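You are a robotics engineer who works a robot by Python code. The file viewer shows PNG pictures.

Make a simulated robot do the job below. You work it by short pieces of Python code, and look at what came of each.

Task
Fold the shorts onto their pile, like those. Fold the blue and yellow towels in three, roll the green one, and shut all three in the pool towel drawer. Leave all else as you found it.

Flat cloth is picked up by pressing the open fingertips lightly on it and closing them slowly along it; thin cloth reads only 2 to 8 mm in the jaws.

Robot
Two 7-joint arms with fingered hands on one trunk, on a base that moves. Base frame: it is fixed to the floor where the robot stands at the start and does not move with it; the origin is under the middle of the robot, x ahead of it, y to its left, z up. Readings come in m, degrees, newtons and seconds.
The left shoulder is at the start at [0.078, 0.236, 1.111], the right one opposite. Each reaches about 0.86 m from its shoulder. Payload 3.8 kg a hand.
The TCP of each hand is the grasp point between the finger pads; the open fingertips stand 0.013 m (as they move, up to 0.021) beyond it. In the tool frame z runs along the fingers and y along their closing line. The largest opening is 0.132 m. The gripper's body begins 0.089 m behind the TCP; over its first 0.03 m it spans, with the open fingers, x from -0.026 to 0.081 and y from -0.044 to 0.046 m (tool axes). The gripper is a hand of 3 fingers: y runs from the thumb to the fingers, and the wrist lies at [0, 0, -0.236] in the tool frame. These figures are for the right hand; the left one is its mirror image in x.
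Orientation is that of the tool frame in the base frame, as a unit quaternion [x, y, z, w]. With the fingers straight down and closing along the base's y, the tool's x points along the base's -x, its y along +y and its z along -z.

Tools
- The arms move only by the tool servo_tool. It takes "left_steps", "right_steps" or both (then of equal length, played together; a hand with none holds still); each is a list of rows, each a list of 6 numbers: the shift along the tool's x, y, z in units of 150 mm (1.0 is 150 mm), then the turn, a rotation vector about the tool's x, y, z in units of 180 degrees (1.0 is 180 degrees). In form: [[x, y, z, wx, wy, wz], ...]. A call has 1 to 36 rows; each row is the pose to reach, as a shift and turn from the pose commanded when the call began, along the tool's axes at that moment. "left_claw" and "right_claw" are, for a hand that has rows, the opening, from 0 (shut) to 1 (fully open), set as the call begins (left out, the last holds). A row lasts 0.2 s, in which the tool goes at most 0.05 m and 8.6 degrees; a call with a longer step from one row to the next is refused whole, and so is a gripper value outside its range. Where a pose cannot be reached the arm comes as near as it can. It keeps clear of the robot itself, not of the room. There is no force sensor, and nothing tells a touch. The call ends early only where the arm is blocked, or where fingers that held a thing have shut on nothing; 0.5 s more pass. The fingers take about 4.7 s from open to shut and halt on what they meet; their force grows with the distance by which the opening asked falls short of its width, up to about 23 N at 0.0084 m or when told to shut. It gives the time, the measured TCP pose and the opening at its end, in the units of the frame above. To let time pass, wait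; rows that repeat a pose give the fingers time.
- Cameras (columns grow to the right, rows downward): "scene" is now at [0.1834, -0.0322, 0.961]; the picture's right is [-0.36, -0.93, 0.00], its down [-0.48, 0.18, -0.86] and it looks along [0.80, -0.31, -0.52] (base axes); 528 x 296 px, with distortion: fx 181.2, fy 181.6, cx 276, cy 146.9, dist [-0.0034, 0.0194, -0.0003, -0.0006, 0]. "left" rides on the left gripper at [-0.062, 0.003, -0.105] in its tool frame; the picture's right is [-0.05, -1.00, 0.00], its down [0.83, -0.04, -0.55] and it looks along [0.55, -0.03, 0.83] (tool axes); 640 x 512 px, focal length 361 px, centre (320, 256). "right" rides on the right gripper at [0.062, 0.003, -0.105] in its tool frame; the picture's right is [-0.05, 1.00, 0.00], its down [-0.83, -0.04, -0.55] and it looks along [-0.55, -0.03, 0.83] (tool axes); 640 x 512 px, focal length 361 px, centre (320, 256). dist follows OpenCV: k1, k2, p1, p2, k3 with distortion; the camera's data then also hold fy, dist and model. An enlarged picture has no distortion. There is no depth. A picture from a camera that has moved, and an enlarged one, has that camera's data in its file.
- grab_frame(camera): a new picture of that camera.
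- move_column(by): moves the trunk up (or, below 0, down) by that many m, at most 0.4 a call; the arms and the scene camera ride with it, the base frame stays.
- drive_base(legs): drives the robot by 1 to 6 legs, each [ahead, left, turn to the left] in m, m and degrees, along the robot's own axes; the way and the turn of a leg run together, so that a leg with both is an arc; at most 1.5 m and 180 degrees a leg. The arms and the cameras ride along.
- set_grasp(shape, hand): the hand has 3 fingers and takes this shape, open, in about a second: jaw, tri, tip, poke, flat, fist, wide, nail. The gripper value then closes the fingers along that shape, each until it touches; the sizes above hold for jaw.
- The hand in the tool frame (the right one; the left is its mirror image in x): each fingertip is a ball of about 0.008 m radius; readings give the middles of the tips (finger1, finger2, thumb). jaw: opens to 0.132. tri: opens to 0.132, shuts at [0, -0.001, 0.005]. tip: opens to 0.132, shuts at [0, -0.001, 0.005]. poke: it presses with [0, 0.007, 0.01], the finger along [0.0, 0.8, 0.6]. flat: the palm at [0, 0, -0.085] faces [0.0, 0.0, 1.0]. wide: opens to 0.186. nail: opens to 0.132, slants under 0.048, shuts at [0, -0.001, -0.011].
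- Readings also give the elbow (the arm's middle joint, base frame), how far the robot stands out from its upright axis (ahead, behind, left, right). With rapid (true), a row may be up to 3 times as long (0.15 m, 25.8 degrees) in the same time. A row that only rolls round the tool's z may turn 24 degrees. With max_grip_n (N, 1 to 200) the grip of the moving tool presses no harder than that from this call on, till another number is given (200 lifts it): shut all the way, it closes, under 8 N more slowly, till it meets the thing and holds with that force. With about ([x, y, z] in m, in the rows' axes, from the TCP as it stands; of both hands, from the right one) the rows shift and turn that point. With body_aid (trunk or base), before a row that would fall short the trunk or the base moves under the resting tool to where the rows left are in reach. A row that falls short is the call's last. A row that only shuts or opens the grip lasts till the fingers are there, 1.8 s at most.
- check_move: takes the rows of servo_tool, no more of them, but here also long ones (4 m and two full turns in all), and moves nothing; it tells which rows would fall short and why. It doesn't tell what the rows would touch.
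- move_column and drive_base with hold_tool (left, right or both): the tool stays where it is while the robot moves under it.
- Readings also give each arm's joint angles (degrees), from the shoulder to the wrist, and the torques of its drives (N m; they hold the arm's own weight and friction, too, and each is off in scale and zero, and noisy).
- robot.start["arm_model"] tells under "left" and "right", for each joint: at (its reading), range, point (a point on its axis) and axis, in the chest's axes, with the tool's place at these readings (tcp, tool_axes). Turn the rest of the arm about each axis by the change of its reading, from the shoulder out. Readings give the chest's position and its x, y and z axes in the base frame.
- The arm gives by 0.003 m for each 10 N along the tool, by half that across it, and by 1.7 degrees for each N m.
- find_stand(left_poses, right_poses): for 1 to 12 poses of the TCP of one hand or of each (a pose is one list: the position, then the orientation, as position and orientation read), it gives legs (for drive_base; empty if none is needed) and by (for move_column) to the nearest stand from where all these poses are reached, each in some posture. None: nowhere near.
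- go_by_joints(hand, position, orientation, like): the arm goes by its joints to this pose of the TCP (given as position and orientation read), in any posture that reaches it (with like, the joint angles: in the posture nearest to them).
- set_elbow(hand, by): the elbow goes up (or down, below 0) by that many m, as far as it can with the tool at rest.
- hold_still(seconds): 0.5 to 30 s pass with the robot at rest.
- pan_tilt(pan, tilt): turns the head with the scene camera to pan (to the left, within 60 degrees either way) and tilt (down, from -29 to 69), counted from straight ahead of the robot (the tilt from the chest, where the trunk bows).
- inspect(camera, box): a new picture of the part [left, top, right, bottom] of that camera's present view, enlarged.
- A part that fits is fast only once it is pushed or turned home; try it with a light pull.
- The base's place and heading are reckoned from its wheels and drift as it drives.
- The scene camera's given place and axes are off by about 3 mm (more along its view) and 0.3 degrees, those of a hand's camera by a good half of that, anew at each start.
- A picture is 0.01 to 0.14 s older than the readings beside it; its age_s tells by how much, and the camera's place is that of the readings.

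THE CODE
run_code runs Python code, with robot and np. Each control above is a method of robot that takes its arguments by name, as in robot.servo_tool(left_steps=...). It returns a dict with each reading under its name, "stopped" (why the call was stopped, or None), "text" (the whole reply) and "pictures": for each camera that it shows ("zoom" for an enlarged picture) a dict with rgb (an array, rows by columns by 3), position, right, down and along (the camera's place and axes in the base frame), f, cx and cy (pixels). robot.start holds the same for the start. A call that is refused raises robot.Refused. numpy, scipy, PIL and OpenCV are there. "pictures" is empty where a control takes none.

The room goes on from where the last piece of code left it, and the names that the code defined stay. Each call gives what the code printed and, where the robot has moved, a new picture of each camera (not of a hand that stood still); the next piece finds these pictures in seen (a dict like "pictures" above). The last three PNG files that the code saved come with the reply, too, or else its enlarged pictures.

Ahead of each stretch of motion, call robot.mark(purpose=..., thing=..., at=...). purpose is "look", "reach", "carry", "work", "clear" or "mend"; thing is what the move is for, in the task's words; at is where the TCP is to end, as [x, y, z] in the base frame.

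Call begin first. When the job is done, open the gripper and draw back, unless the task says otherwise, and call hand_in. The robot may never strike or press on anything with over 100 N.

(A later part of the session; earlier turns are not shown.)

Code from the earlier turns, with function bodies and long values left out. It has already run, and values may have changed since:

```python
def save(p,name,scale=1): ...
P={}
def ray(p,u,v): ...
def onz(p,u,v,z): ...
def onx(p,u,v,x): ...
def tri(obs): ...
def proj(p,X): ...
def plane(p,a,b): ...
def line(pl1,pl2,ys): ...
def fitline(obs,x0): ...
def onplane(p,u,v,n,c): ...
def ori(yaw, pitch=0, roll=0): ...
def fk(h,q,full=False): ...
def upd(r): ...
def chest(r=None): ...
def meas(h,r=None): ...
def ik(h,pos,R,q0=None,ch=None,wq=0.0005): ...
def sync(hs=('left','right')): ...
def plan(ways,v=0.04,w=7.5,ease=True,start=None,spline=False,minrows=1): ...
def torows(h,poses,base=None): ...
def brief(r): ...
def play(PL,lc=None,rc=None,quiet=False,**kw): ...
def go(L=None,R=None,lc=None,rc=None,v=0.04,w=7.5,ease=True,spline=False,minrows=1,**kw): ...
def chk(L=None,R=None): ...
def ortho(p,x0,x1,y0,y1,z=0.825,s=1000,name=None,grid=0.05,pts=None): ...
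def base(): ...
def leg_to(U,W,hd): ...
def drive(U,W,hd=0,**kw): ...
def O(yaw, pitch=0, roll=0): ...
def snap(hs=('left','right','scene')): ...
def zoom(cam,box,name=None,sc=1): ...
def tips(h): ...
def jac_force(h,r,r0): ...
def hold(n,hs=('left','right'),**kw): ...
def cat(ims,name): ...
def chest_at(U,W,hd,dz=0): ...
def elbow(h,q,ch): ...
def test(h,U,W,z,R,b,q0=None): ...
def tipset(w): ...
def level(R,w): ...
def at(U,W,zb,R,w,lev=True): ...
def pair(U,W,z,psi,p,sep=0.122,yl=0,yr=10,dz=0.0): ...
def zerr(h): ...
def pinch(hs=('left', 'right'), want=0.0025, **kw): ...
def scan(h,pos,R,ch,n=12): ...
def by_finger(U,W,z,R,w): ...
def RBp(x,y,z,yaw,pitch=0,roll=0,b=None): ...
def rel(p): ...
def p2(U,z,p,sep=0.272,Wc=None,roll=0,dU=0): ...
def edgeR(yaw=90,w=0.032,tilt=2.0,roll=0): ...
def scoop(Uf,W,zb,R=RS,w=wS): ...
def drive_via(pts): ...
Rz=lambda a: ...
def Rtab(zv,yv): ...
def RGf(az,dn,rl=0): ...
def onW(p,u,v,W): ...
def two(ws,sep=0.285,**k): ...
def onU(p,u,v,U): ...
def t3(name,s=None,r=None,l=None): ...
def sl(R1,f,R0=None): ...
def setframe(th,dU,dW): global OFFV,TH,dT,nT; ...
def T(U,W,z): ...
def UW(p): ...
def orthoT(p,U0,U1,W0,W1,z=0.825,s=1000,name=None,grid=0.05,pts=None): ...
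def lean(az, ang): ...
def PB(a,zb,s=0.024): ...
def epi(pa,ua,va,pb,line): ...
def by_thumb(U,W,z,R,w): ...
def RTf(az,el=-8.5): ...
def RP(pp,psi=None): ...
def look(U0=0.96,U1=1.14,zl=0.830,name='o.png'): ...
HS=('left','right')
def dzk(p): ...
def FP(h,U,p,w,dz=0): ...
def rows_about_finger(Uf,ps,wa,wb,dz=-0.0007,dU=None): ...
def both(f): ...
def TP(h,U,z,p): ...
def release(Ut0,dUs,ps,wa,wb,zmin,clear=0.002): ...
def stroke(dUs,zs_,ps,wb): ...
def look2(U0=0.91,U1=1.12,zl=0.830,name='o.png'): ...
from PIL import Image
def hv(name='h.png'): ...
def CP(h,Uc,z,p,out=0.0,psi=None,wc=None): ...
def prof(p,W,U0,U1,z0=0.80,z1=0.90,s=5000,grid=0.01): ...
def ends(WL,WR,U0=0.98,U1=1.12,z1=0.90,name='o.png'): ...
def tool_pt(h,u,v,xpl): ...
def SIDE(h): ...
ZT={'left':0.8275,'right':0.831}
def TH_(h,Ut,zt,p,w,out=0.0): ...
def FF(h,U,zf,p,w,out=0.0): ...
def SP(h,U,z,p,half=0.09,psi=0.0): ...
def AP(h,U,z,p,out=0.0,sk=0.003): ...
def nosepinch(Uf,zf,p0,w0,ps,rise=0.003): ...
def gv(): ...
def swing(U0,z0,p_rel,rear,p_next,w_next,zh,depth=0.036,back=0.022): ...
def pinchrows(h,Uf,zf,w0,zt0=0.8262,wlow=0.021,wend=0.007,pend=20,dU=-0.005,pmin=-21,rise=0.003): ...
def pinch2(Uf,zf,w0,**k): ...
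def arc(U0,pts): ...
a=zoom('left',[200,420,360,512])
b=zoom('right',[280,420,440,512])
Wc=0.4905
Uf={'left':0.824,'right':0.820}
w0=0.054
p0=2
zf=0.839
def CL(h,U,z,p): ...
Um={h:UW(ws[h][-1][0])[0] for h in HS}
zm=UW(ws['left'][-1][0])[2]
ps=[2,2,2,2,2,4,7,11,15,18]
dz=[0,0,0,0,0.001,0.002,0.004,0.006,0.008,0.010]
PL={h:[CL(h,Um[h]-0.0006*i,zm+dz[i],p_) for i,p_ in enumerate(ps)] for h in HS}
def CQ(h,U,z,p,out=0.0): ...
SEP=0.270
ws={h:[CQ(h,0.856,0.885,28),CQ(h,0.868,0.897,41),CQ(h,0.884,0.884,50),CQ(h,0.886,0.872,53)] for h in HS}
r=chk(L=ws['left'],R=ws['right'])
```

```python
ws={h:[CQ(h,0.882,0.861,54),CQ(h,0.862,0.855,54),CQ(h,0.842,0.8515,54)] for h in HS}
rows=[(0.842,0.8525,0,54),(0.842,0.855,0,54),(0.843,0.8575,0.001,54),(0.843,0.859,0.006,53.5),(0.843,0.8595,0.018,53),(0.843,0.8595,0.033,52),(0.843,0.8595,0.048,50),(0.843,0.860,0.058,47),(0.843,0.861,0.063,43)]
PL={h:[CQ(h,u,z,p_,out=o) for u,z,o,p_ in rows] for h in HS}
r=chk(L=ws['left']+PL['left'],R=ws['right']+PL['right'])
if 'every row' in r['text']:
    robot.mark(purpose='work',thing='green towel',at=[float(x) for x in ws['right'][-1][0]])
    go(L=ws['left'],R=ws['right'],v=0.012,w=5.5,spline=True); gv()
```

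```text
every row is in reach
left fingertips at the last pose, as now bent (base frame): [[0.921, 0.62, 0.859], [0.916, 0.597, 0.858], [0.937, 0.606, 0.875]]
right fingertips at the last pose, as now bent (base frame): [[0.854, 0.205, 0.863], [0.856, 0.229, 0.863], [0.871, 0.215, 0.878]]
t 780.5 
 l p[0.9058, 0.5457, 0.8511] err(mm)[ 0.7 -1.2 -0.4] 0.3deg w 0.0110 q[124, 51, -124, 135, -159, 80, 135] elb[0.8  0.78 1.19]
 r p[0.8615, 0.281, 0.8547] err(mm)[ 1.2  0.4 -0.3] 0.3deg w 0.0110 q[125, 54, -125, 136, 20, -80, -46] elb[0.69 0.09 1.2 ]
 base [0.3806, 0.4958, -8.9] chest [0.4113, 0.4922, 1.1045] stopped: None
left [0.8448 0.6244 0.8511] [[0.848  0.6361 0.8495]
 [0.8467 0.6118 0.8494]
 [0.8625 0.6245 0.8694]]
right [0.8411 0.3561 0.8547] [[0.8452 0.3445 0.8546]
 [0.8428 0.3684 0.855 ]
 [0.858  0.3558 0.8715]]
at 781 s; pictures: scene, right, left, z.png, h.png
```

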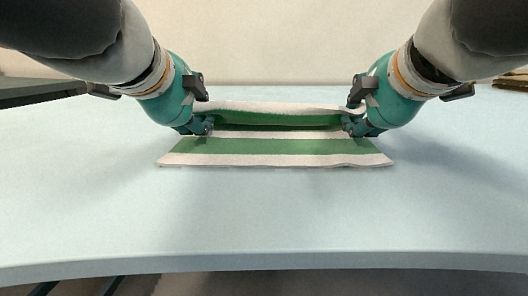

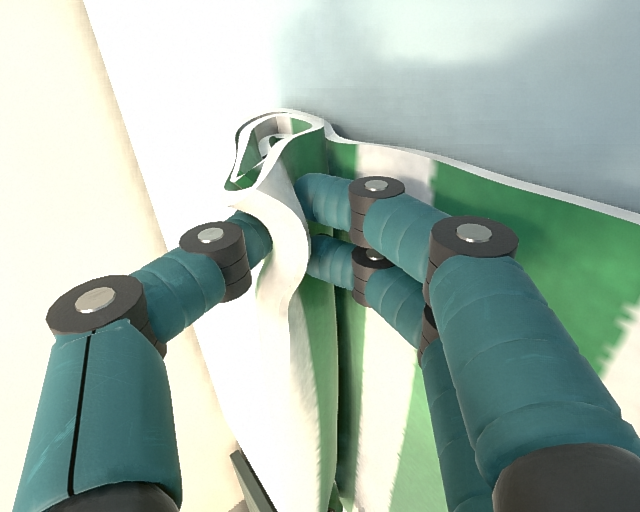

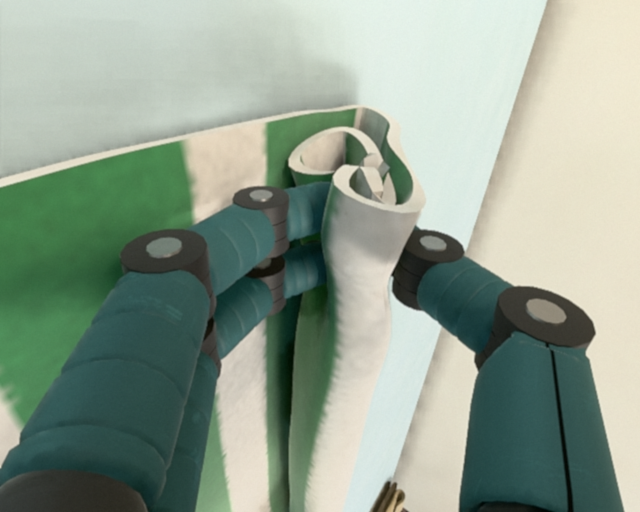

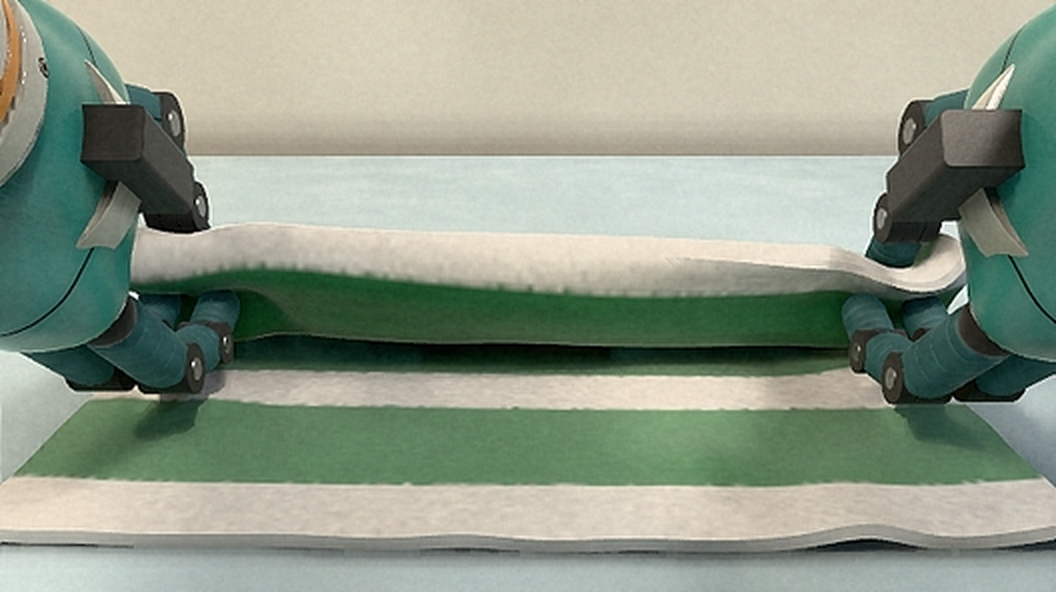

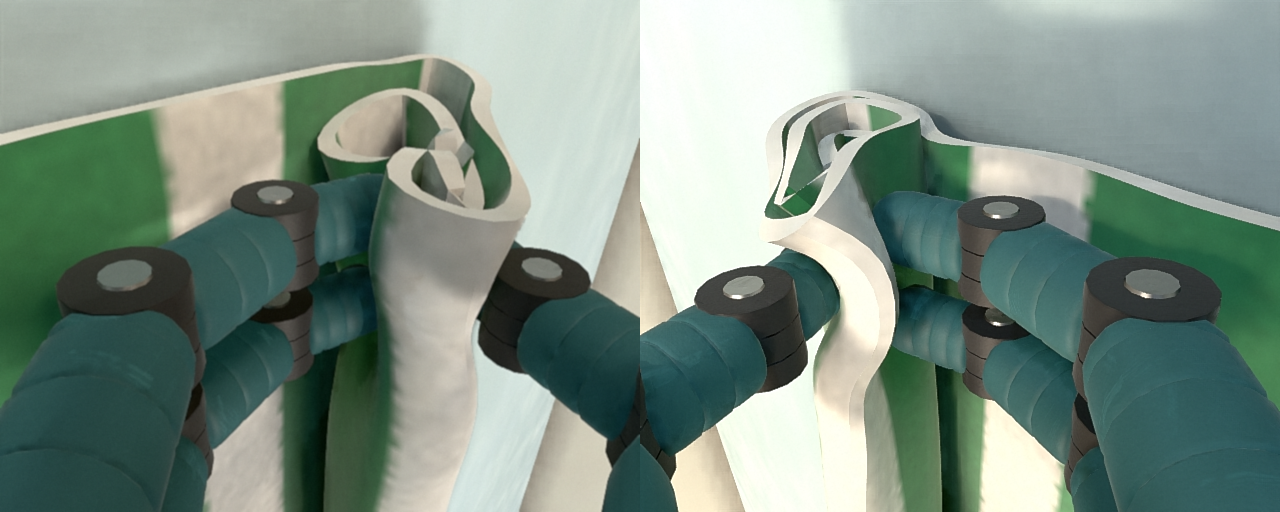

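```python
w0=0.046; p0=-18
rows=[(0.842,0.8525,0,54),(0.842,0.855,0,54),(0.843,0.8575,0.001,54),(0.843,0.860,0.007,53.5),(0.844,0.8625,0.020,53),(0.845,0.865,0.036,52),(0.846,0.867,0.051,50),(0.848,0.871,0.061,45)]
first={h:[CQ(h,u,z,p_,out=o) for u,z,o,p_ in rows] for h in HS}
ws={h:[CQ(h,0.858,0.892,25,out=0.062),FF(h,0.862,0.900,0,w0,out=0.03),FF(h,0.868,0.894,p0,w0)] for h in HS}
rest=plan(ws,v=0.03,w=7.8,start={h:first[h][-1] for h in HS},spline=True)
PL={h:first[h]+rest[h] for h in HS}
r=chk(L=PL['left'],R=PL['right'])
if 'every row' in r['text']:
    robot.mark(purpose='reach',thing='green towel',at=[float(x) for x in PL['right'][-1][0]])
    play(PL,lc=w0/0.132,rc=w0/0.132)
    r=upd(robot.drive_base(legs=[[-0.04,0,0]],hold_tool='both')); sync(); brief(r); print(UW(base()[:2]))
    hv(); zoom('scene',[175,80,385,180],'z.png',2); look2(0.72,0.97,zl=0.842)
```

```text
every row is in reach
left fingertips at the last pose, as now bent (base frame): [[0.962, 0.55, 0.886], [0.957, 0.527, 0.886], [0.982, 0.535, 0.877]]
right fingertips at the last pose, as now bent (base frame): [[0.918, 0.259, 0.889], [0.921, 0.283, 0.89], [0.94, 0.268, 0.883]]
t 784.7 
 l p[0.9598, 0.5382, 0.8886] err(mm)[ 0.2 -0.3 -0.8] 0.2deg w 0.0473 q[124, 40, -110, 58, -50, 88, 35] elb[0.81 0.71 1.18]
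 r p[0.9194, 0.2715, 0.8928] err(mm)[ 0.6 -0.2 -0.1] 0.2deg w 0.0464 q[124, 41, -109, 58, 130, -89, -146] elb[0.72 0.15 1.19]
 base [0.3806, 0.4958, -8.9] chest [0.4112, 0.4921, 1.1038] stopped: None
t 786.2 
 l p[0.9607, 0.5379, 0.8887] err(mm)[0. 0. 0.] 0.0deg w 0.0473 q[120, 30, -109, 34, -50, 96, 24] elb[0.77 0.67 1.15]
 r p[0.9196, 0.2717, 0.8924] err(mm)[0. 0. 0.] 0.0deg w 0.0464 q[120, 31, -107, 34, 129, -97, -156] elb[0.7  0.21 1.15]
 base [0.3398, 0.5018, -8.6] chest [0.372, 0.4983, 1.1038] stopped: None
[0.292  0.4954]
at 786 s; pictures: scene, right, left, h.png, z.png, o.png
```

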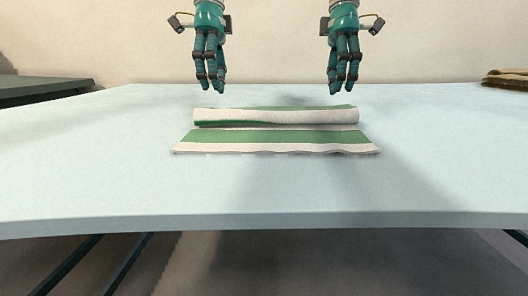

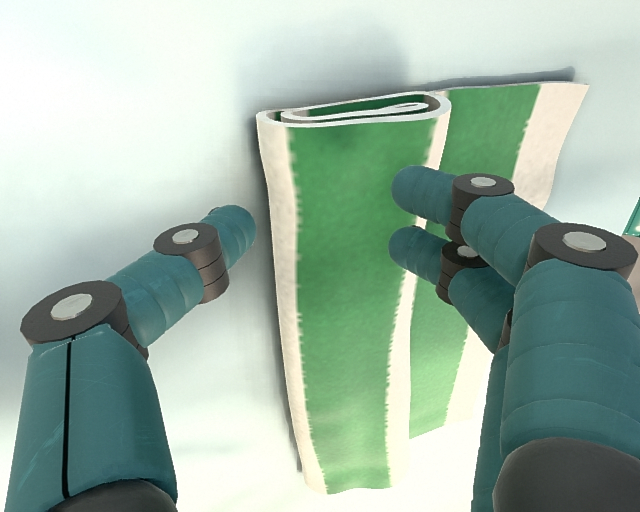

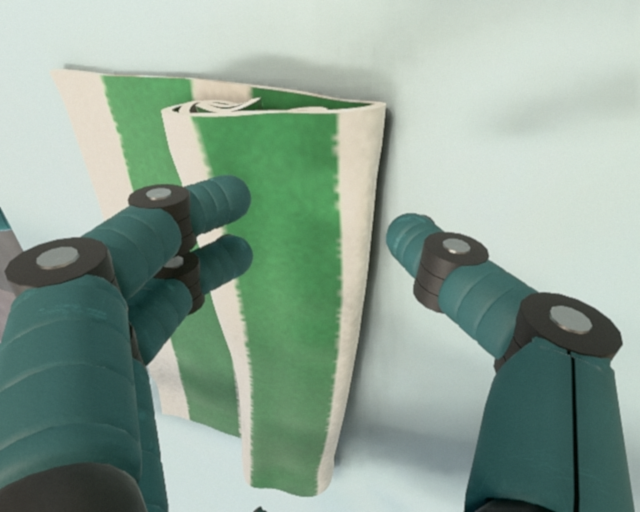

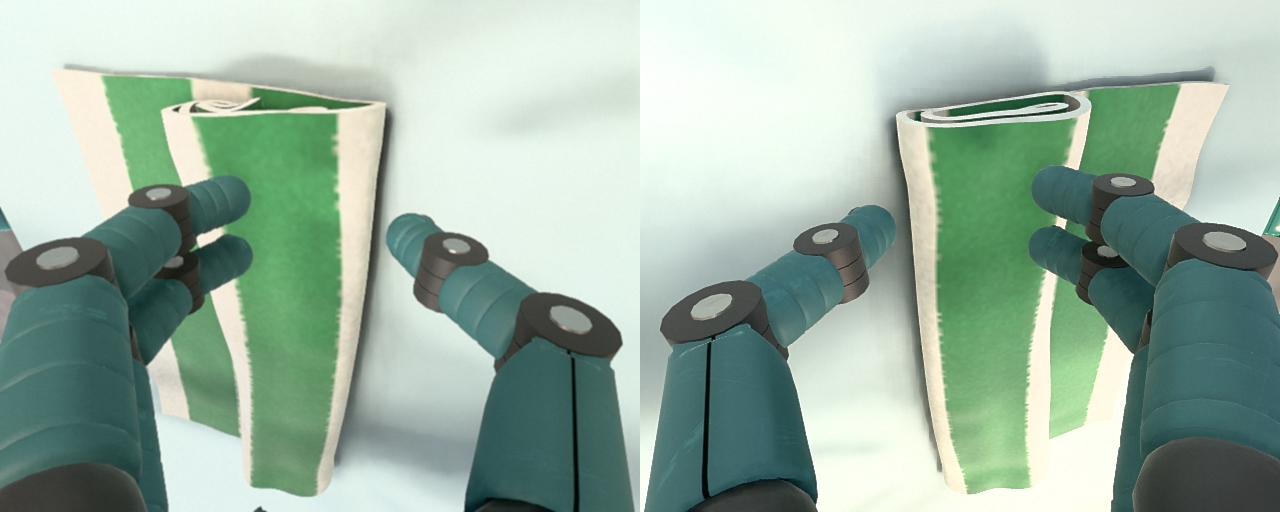

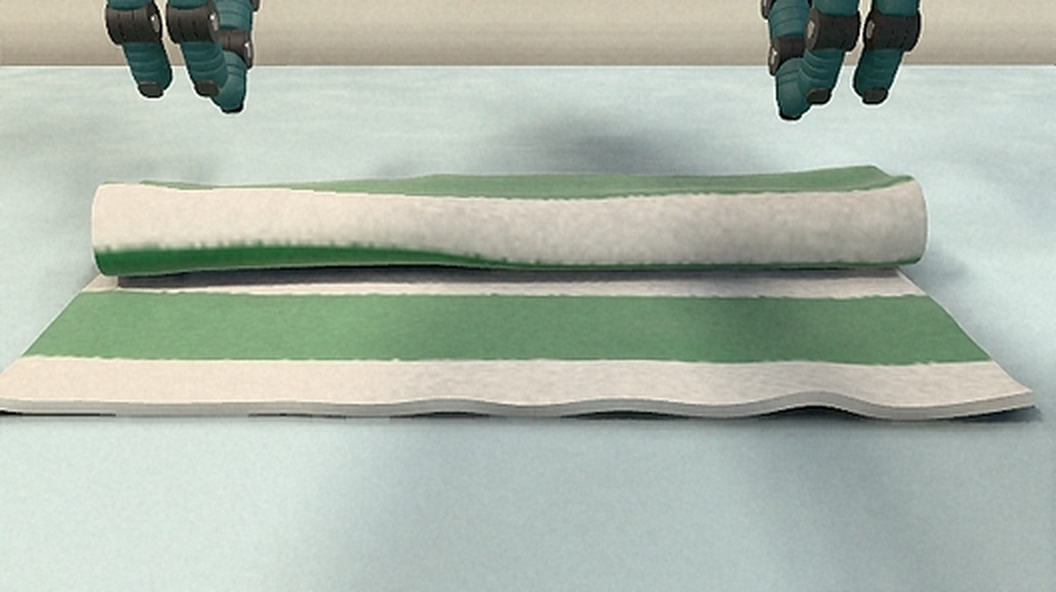

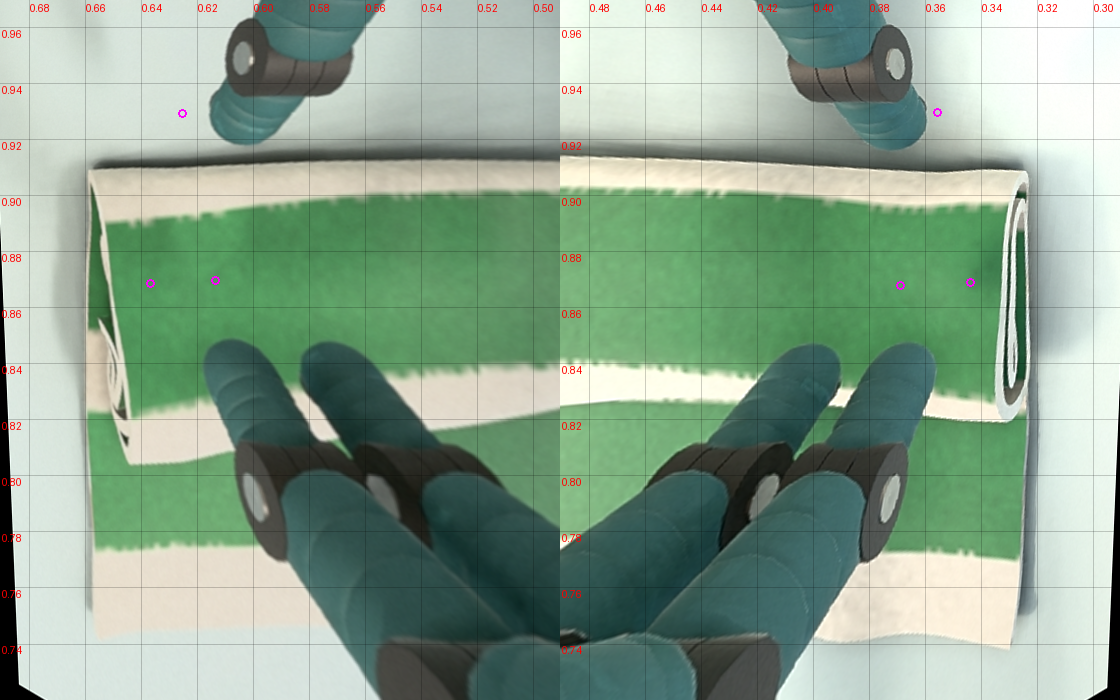

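```python
Wc=0.4915; SEP=0.270
pinch2({'left':0.872,'right':0.871},0.842,0.046,pmin=-20)
```

```text
pst -13.3 {'left': (np.float64(0.5), array([0.8432, 0.8428, 0.8294])), 'right': (np.float64(3.0), array([0.8492, 0.8487, 0.8355]))}
t 790.1 
 l p[0.9362, 0.5427, 0.8542] err(mm)[-0.7 -0.3  0.4] 0.2deg w 0.0000 q[136, 51, -125, 101, -90, 45, 77] elb[0.74 0.77 1.25]
 r p[0.8937, 0.277, 0.8586] err(mm)[-1.4  0.7  1.3] 0.2deg w 0.0000 q[134, 54, -122, 102, 89, -47, -105] elb[0.64 0.11 1.24]
 base [0.3396, 0.5018, -8.6] chest [0.3713, 0.4983, 1.1032] stopped: None
left [0.8753 0.6261 0.8542] [[0.8705 0.6378 0.845 ]
 [0.8715 0.6147 0.845 ]
 [0.8883 0.6264 0.8523]]
right [0.8735 0.357  0.8586] [[0.8661 0.3453 0.8493]
 [0.8668 0.3687 0.8506]
 [0.8871 0.3565 0.8575]]
at 790 s; pictures: scene, right, left, z.png, h.png
```

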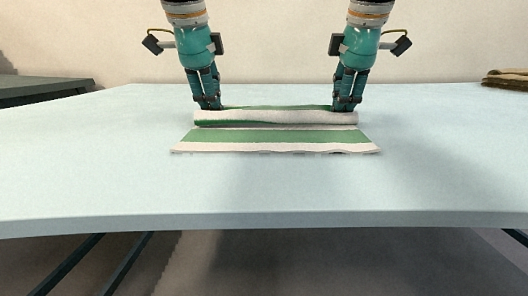

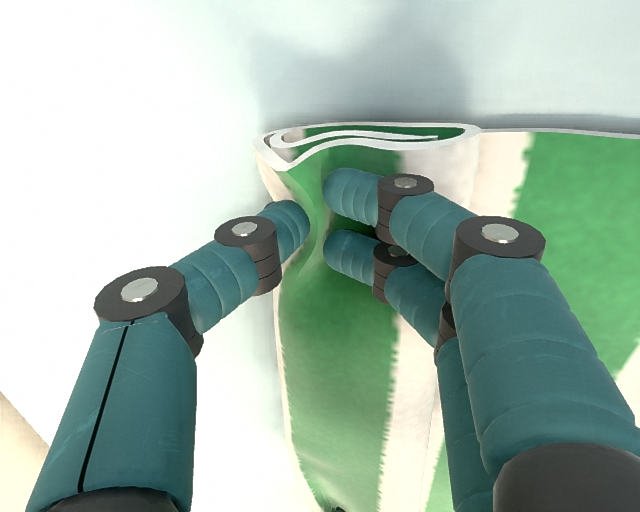

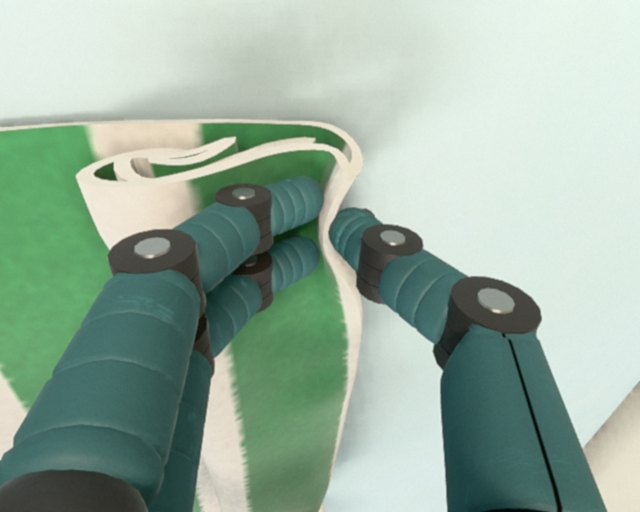

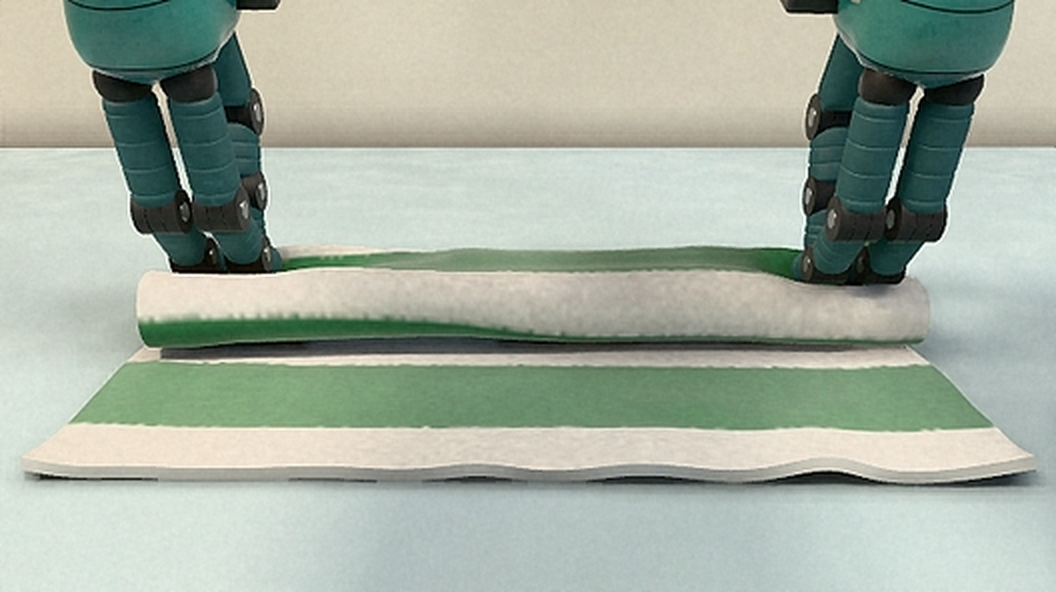

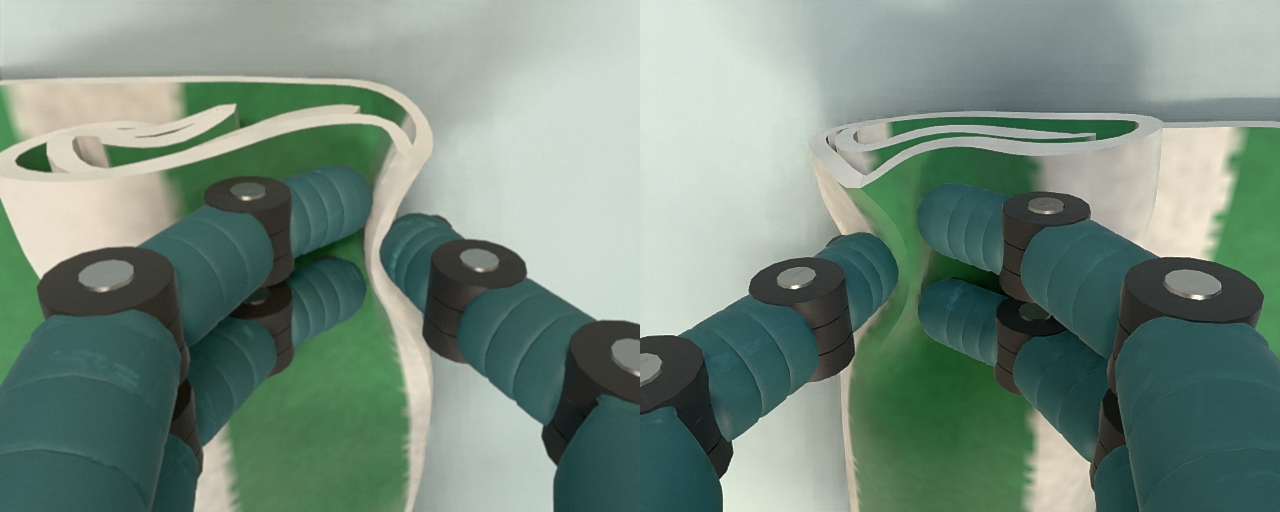

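```python
arc(0.8745,[(-0.008,0.872,28),(-0.030,0.884,36),(-0.052,0.884,42)])
```

```text
every row is in reach
left fingertips at the last pose, as now bent (base frame): [[0.886, 0.563, 0.875], [0.881, 0.539, 0.874], [0.897, 0.549, 0.888]]
right fingertips at the last pose, as now bent (base frame): [[0.839, 0.273, 0.877], [0.843, 0.296, 0.879], [0.857, 0.282, 0.891]]
t 791.9 
 l p[0.8836, 0.5514, 0.8844] err(mm)[-0.4  0.3  0.4] 0.2deg w 0.0000 q[136, 57, -123, 130, -136, 62, 120] elb[0.74 0.81 1.25]
 r p[0.8426, 0.2843, 0.8867] err(mm)[-0.6  0.1 -0.3] 0.3deg w 0.0000 q[137, 59, -124, 130, 43, -61, -61] elb[0.62 0.09 1.25]
 base [0.3397, 0.5019, -8.6] chest [0.3716, 0.4983, 1.1036] stopped: None
left [0.822  0.6267 0.8844] [[0.8208 0.6394 0.8758]
 [0.8226 0.6138 0.8766]
 [0.8347 0.6265 0.8876]]
right [0.8219 0.3565 0.8867] [[0.8217 0.3442 0.8797]
 [0.8217 0.3684 0.8798]
 [0.834  0.3574 0.8912]]
at 792 s; pictures: scene, right, left, z.png, h.png
```

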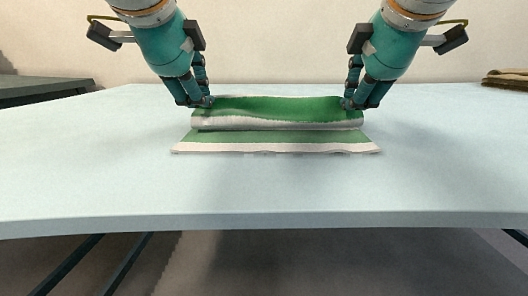

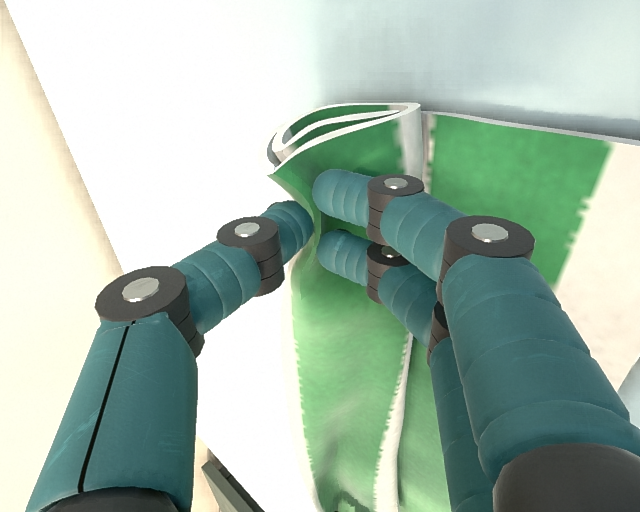

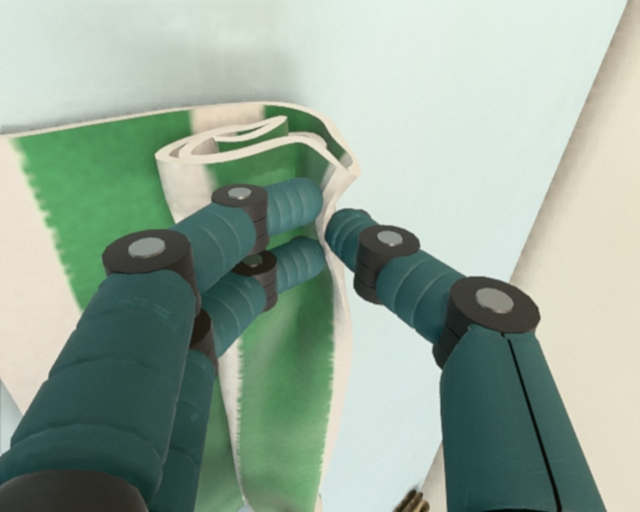

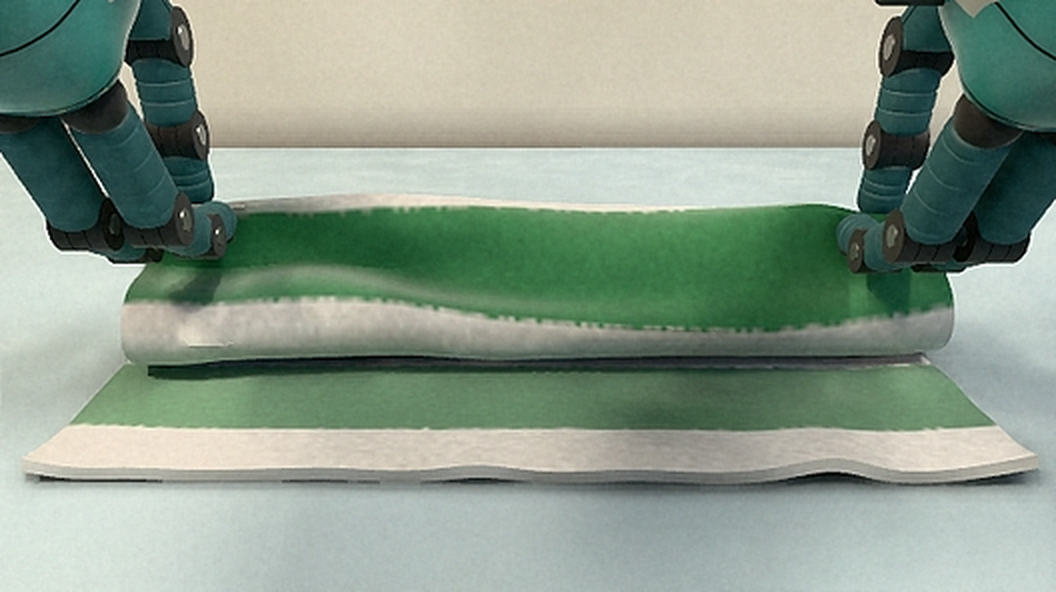

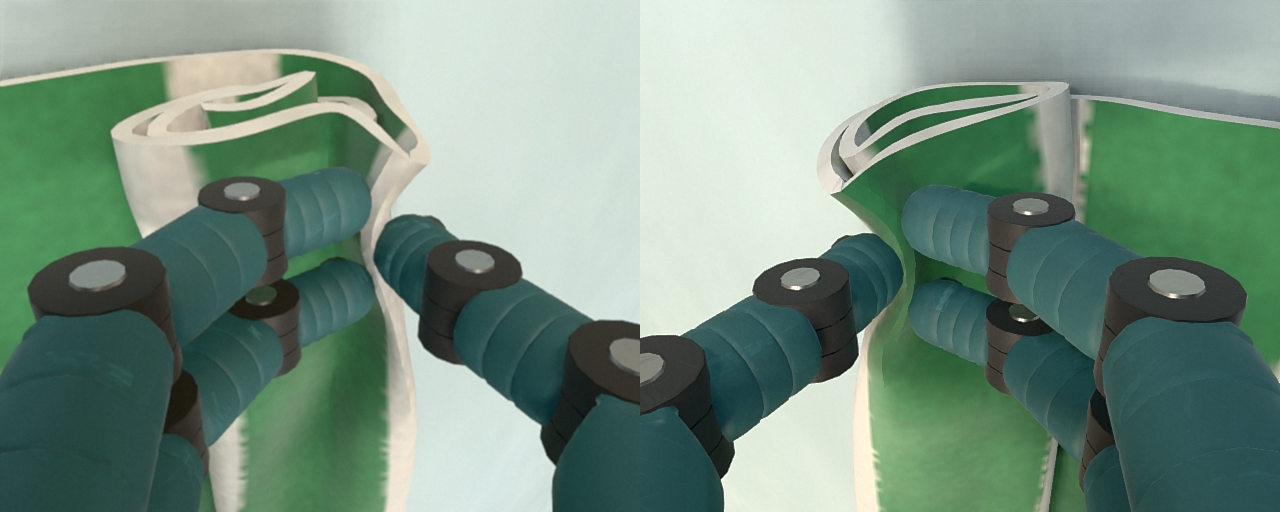

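```python
arc(0.8745,[(-0.074,0.878,46),(-0.094,0.868,49),(-0.108,0.857,51)])
```

```text
every row is in reach
left fingertips at the last pose, as now bent (base frame): [[0.83, 0.572, 0.848], [0.828, 0.548, 0.849], [0.84, 0.558, 0.862]]
right fingertips at the last pose, as now bent (base frame): [[0.787, 0.281, 0.853], [0.79, 0.304, 0.853], [0.799, 0.291, 0.866]]
t 793.5 
 l p[0.8282, 0.5593, 0.8578] err(mm)[-0.5 -0.3  0.8] 0.2deg w 0.0000 q[128, 50, -125, 142, -154, 83, 138] elb[0.76 0.78 1.21]
 r p[0.7877, 0.2929, 0.8599] err(mm)[-0.1  0.2 -0.1] 0.2deg w 0.0000 q[128, 53, -126, 142, 24, -82, -43] elb[0.65 0.1  1.21]
 base [0.3397, 0.5019, -8.6] chest [0.3715, 0.4981, 1.1035] stopped: None
left [0.7661 0.6261 0.8578] [[0.7653 0.6391 0.8489]
 [0.7679 0.6133 0.8501]
 [0.7781 0.6259 0.8629]]
right [0.7663 0.3567 0.8599] [[0.7672 0.3444 0.8529]
 [0.7672 0.3686 0.853 ]
 [0.7776 0.3576 0.8662]]
at 794 s; pictures: scene, right, left, z.png, h.png
```

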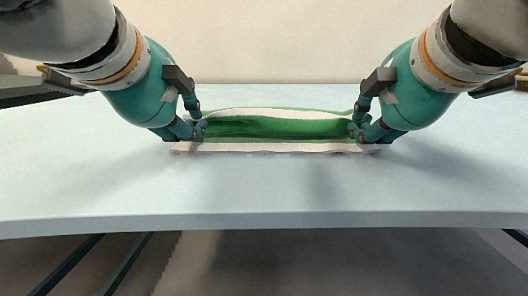

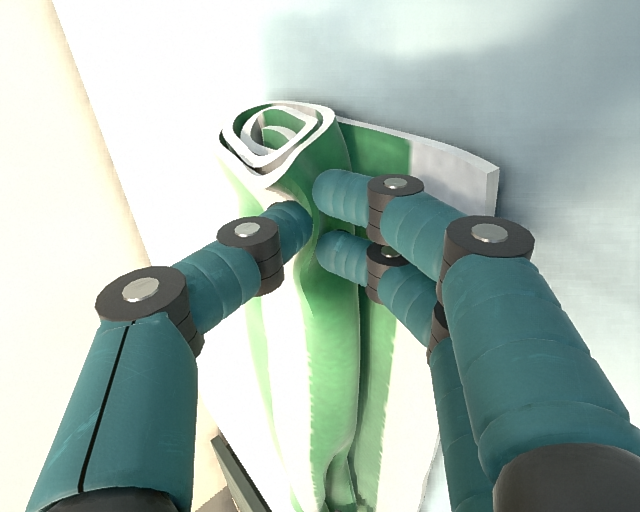

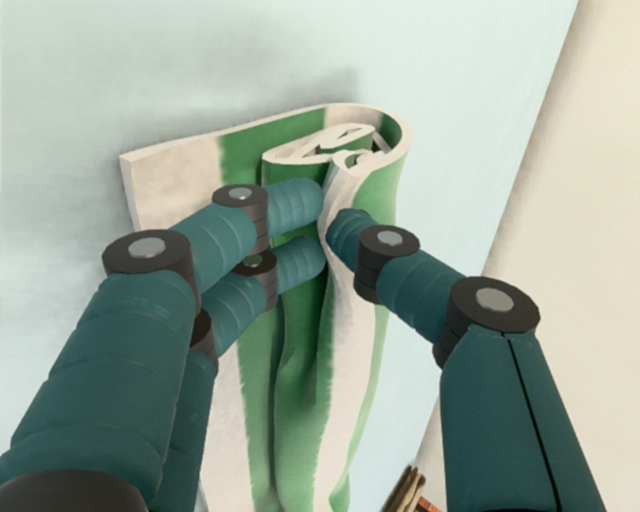

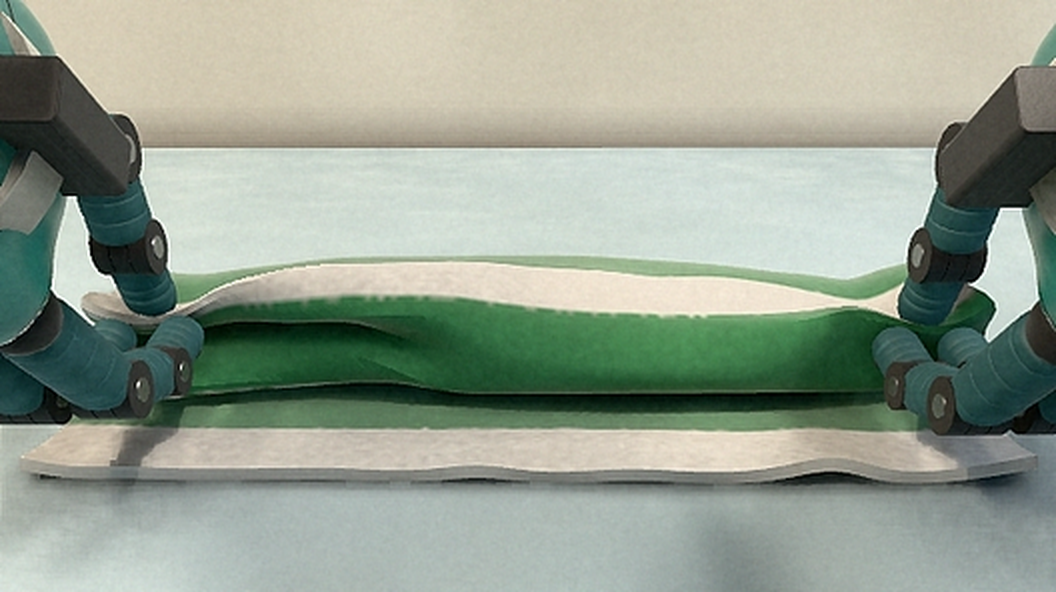

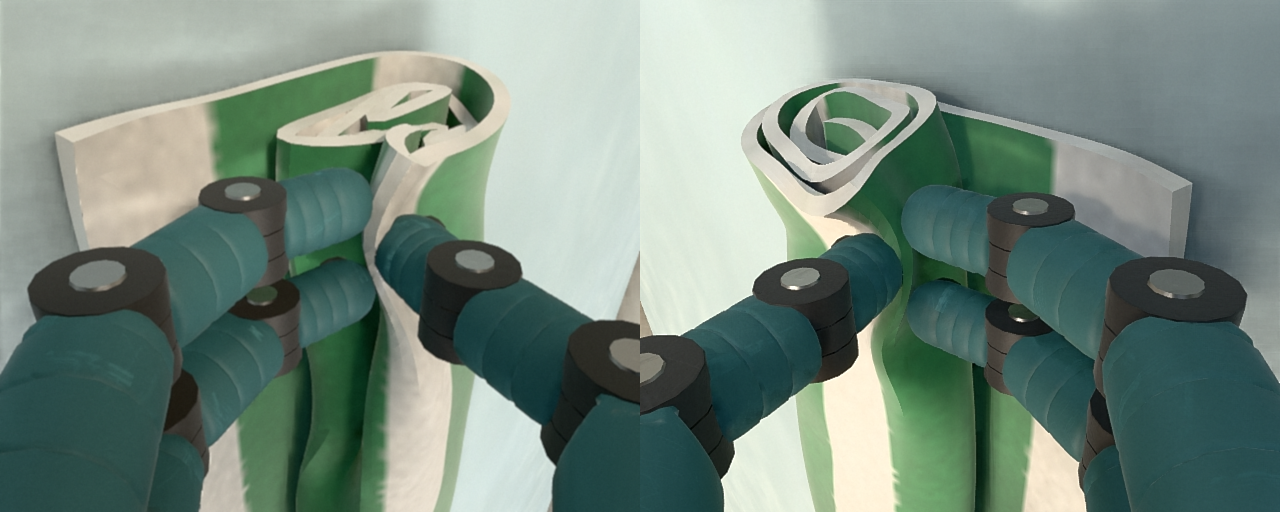

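```python
rear={'left':0.842,'right':0.842}; w0=0.05; p0=-20
PL=swing(0.7665,0.857,51,rear,p0,w0,0.902,depth=0.04,back=0.020)
r=chk(L=PL['left'],R=PL['right'])
if 'every row' in r['text']:
    robot.mark(purpose='reach',thing='green towel',at=[float(x) for x in PL['right'][-1][0]])
    play(PL,lc=w0/0.132,rc=w0/0.132)
    r=upd(robot.drive_base(legs=[[-0.05,0,0]],hold_tool='both')); sync(); brief(r); print(UW(base()[:2]))
    hv(); zoom('scene',[175,80,385,180],'z.png',2); look2(0.68,0.91,zl=0.843)
```

```text
every row is in reach
left fingertips at the last pose, as now bent (base frame): [[0.89, 0.563, 0.893], [0.887, 0.539, 0.892], [0.904, 0.548, 0.886]]
right fingertips at the last pose, as now bent (base frame): [[0.847, 0.271, 0.896], [0.851, 0.295, 0.896], [0.865, 0.281, 0.89]]
t 801.0 
 l p[0.8957, 0.5492, 0.8957] err(mm)[-0.5 -0.1  0.1] 0.2deg w 0.0499 q[126, 44, -110, 65, -48, 88, 38] elb[0.77 0.74 1.2 ]
 r p[0.8548, 0.2824, 0.8987] err(mm)[-0.5  0.  -0.4] 0.2deg w 0.0496 q[128, 44, -113, 66, 134, -87, -144] elb[0.67 0.15 1.2 ]
 base [0.3396, 0.5019, -8.6] chest [0.3722, 0.4983, 1.102] stopped: None
t 803.1 
 l p[0.8959, 0.5493, 0.8957] err(mm)[0. 0. 0.] 0.0deg w 0.0499 q[122, 33, -109, 41, -48, 96, 27] elb[0.72 0.69 1.16]
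 r p[0.8556, 0.2821, 0.8989] err(mm)[0. 0. 0.] 0.0deg w 0.0496 q[122, 34, -110, 40, 132, -97, -154] elb[0.65 0.21 1.16]
 base [0.2913, 0.5093, -9.0] chest [0.3235, 0.5061, 1.1021] stopped: None
[0.2429 0.4955]
at 803 s; pictures: scene, right, left, h.png, z.png, o.png
```

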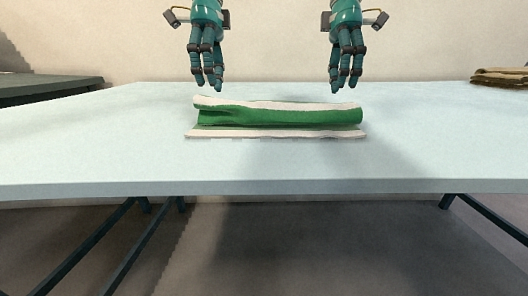

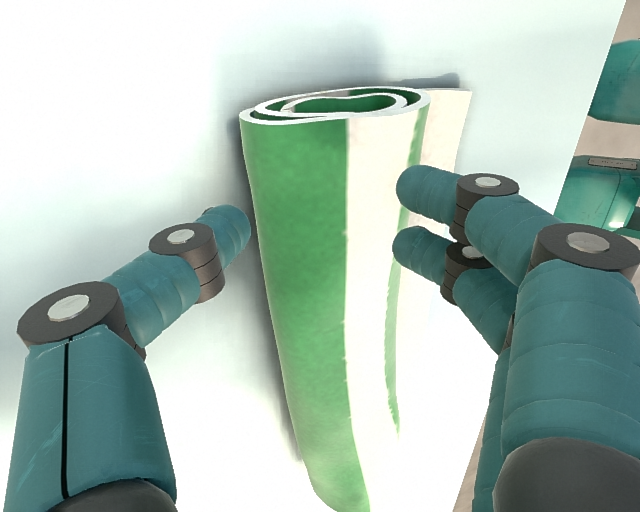

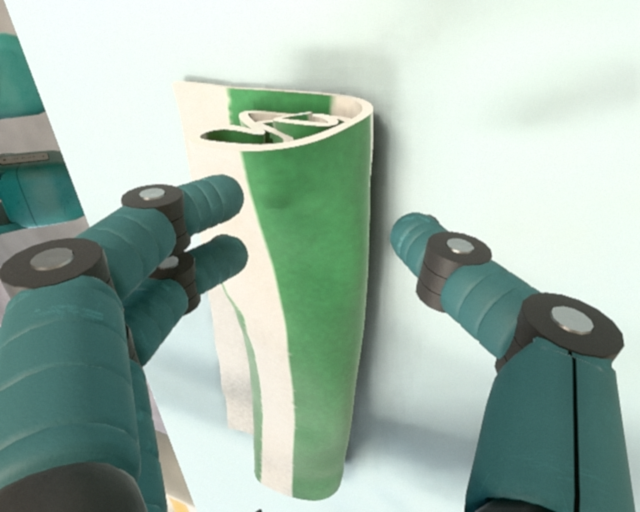

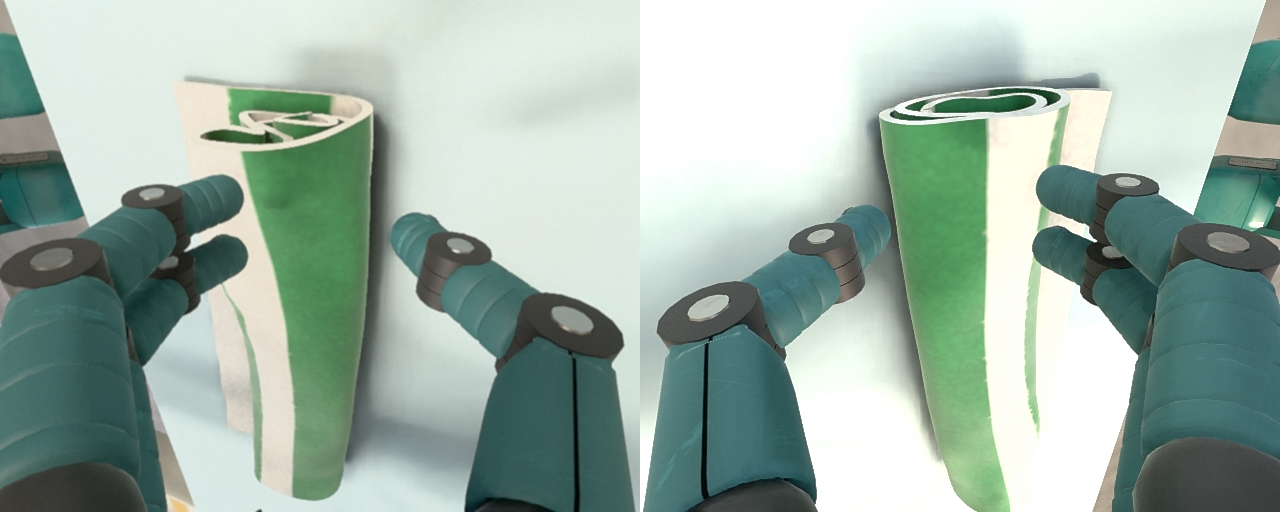

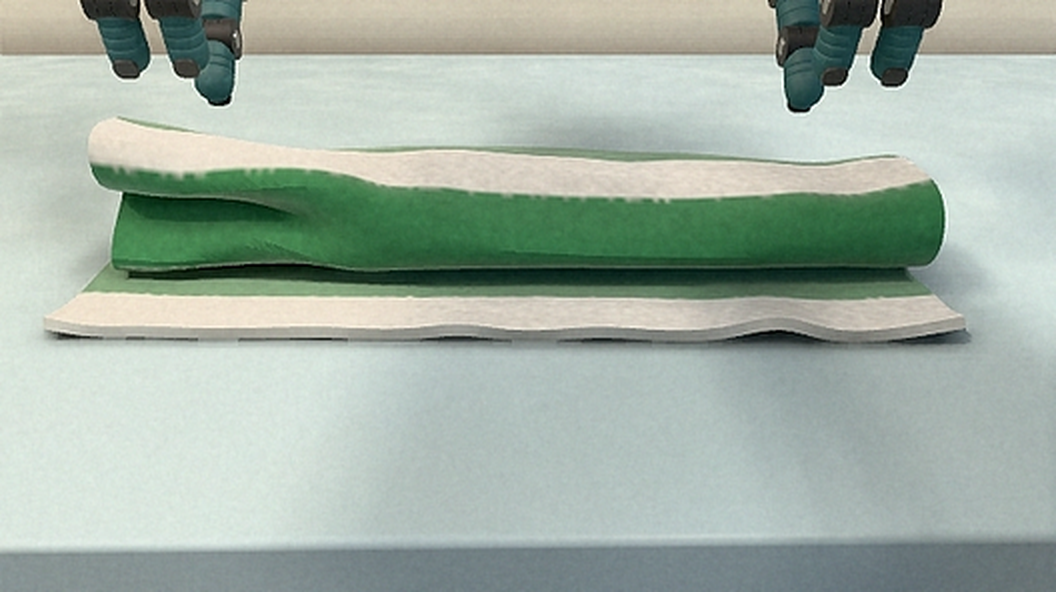

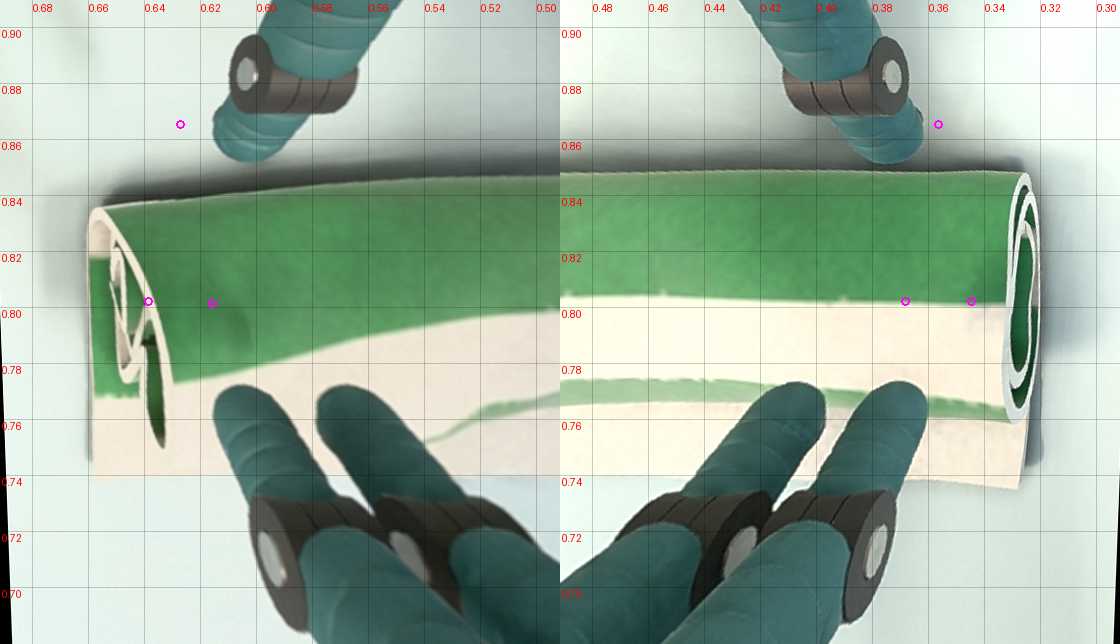

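```python
def pinch2(Uf,zf,w0,**k):
    pst={h:max(k.get('pmin',-21),np.degrees(np.arcsin((k.get('zt0',0.8262)-zf[h])/(w0+0.017)))+1.2) for h in HS}
    robot.mark(purpose='reach',thing='green towel',at=[float(x) for x in FF('right',Uf['right'],zf['right'],pst['right'],w0)[0]])
    ws={h:[FF(h,Uf[h],zf[h]+0.028,pst[h],w0),FF(h,Uf[h],zf[h],pst[h],w0)] for h in HS}
    go(L=ws['left'],R=ws['right'],v=0.016,spline=True,quiet=True)
    print(pst,{h:(round(zerr(h)*1000,1),tips(h)[:,2].round(4)) for h in HS})
    PL={h:pinchrows(h,Uf[h],zf[h],w0,**k) for h in HS}
    n=max(map(len,PL.values())); PL={h:PL[h]+[PL[h][-1]]*(n-len(PL[h])) for h in HS}
    robot.mark(purpose='work',thing='green towel',at=[float(x) for x in PL['right'][-1][0]])
    play(PL,lc=0,rc=0); gv()
Wc=0.4885; SEP=0.264
pinch2({'left':0.803,'right':0.808},{'left':0.852,'right':0.847},0.05,zt0=0.827,pmin=-22,wlow=0.022,wend=0.009)
```

```text
{'left': np.float64(-20.709049788053903), 'right': np.float64(-16.16797991188364)} {'left': (np.float64(0.4), array([0.8523, 0.8527, 0.8297])), 'right': (np.float64(1.9), array([0.8521, 0.8525, 0.835 ]))}
t 807.3 
 l p[0.868, 0.547, 0.8648] err(mm)[-0.8 -0.4  0.6] 0.3deg w 0.0043 q[138, 52, -125, 106, -91, 46, 81] elb[0.69 0.78 1.26]
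 r p[0.8335, 0.2867, 0.864] err(mm)[-0.3  1.   1.3] 0.2deg w 0.0038 q[136, 55, -122, 105, 88, -48, -103] elb[0.58 0.11 1.25]
 base [0.2912, 0.5093, -9.0] chest [0.3227, 0.5062, 1.1028] stopped: None
left [0.8073 0.62   0.8648] [[0.8015 0.6321 0.8561]
 [0.7998 0.6077 0.8559]
 [0.8294 0.6203 0.8659]]
right [0.8125 0.3575 0.864 ] [[0.8081 0.3453 0.8552]
 [0.8064 0.3692 0.8553]
 [0.8322 0.3578 0.8652]]
at 807 s; pictures: scene, right, left, z.png, h.png
```

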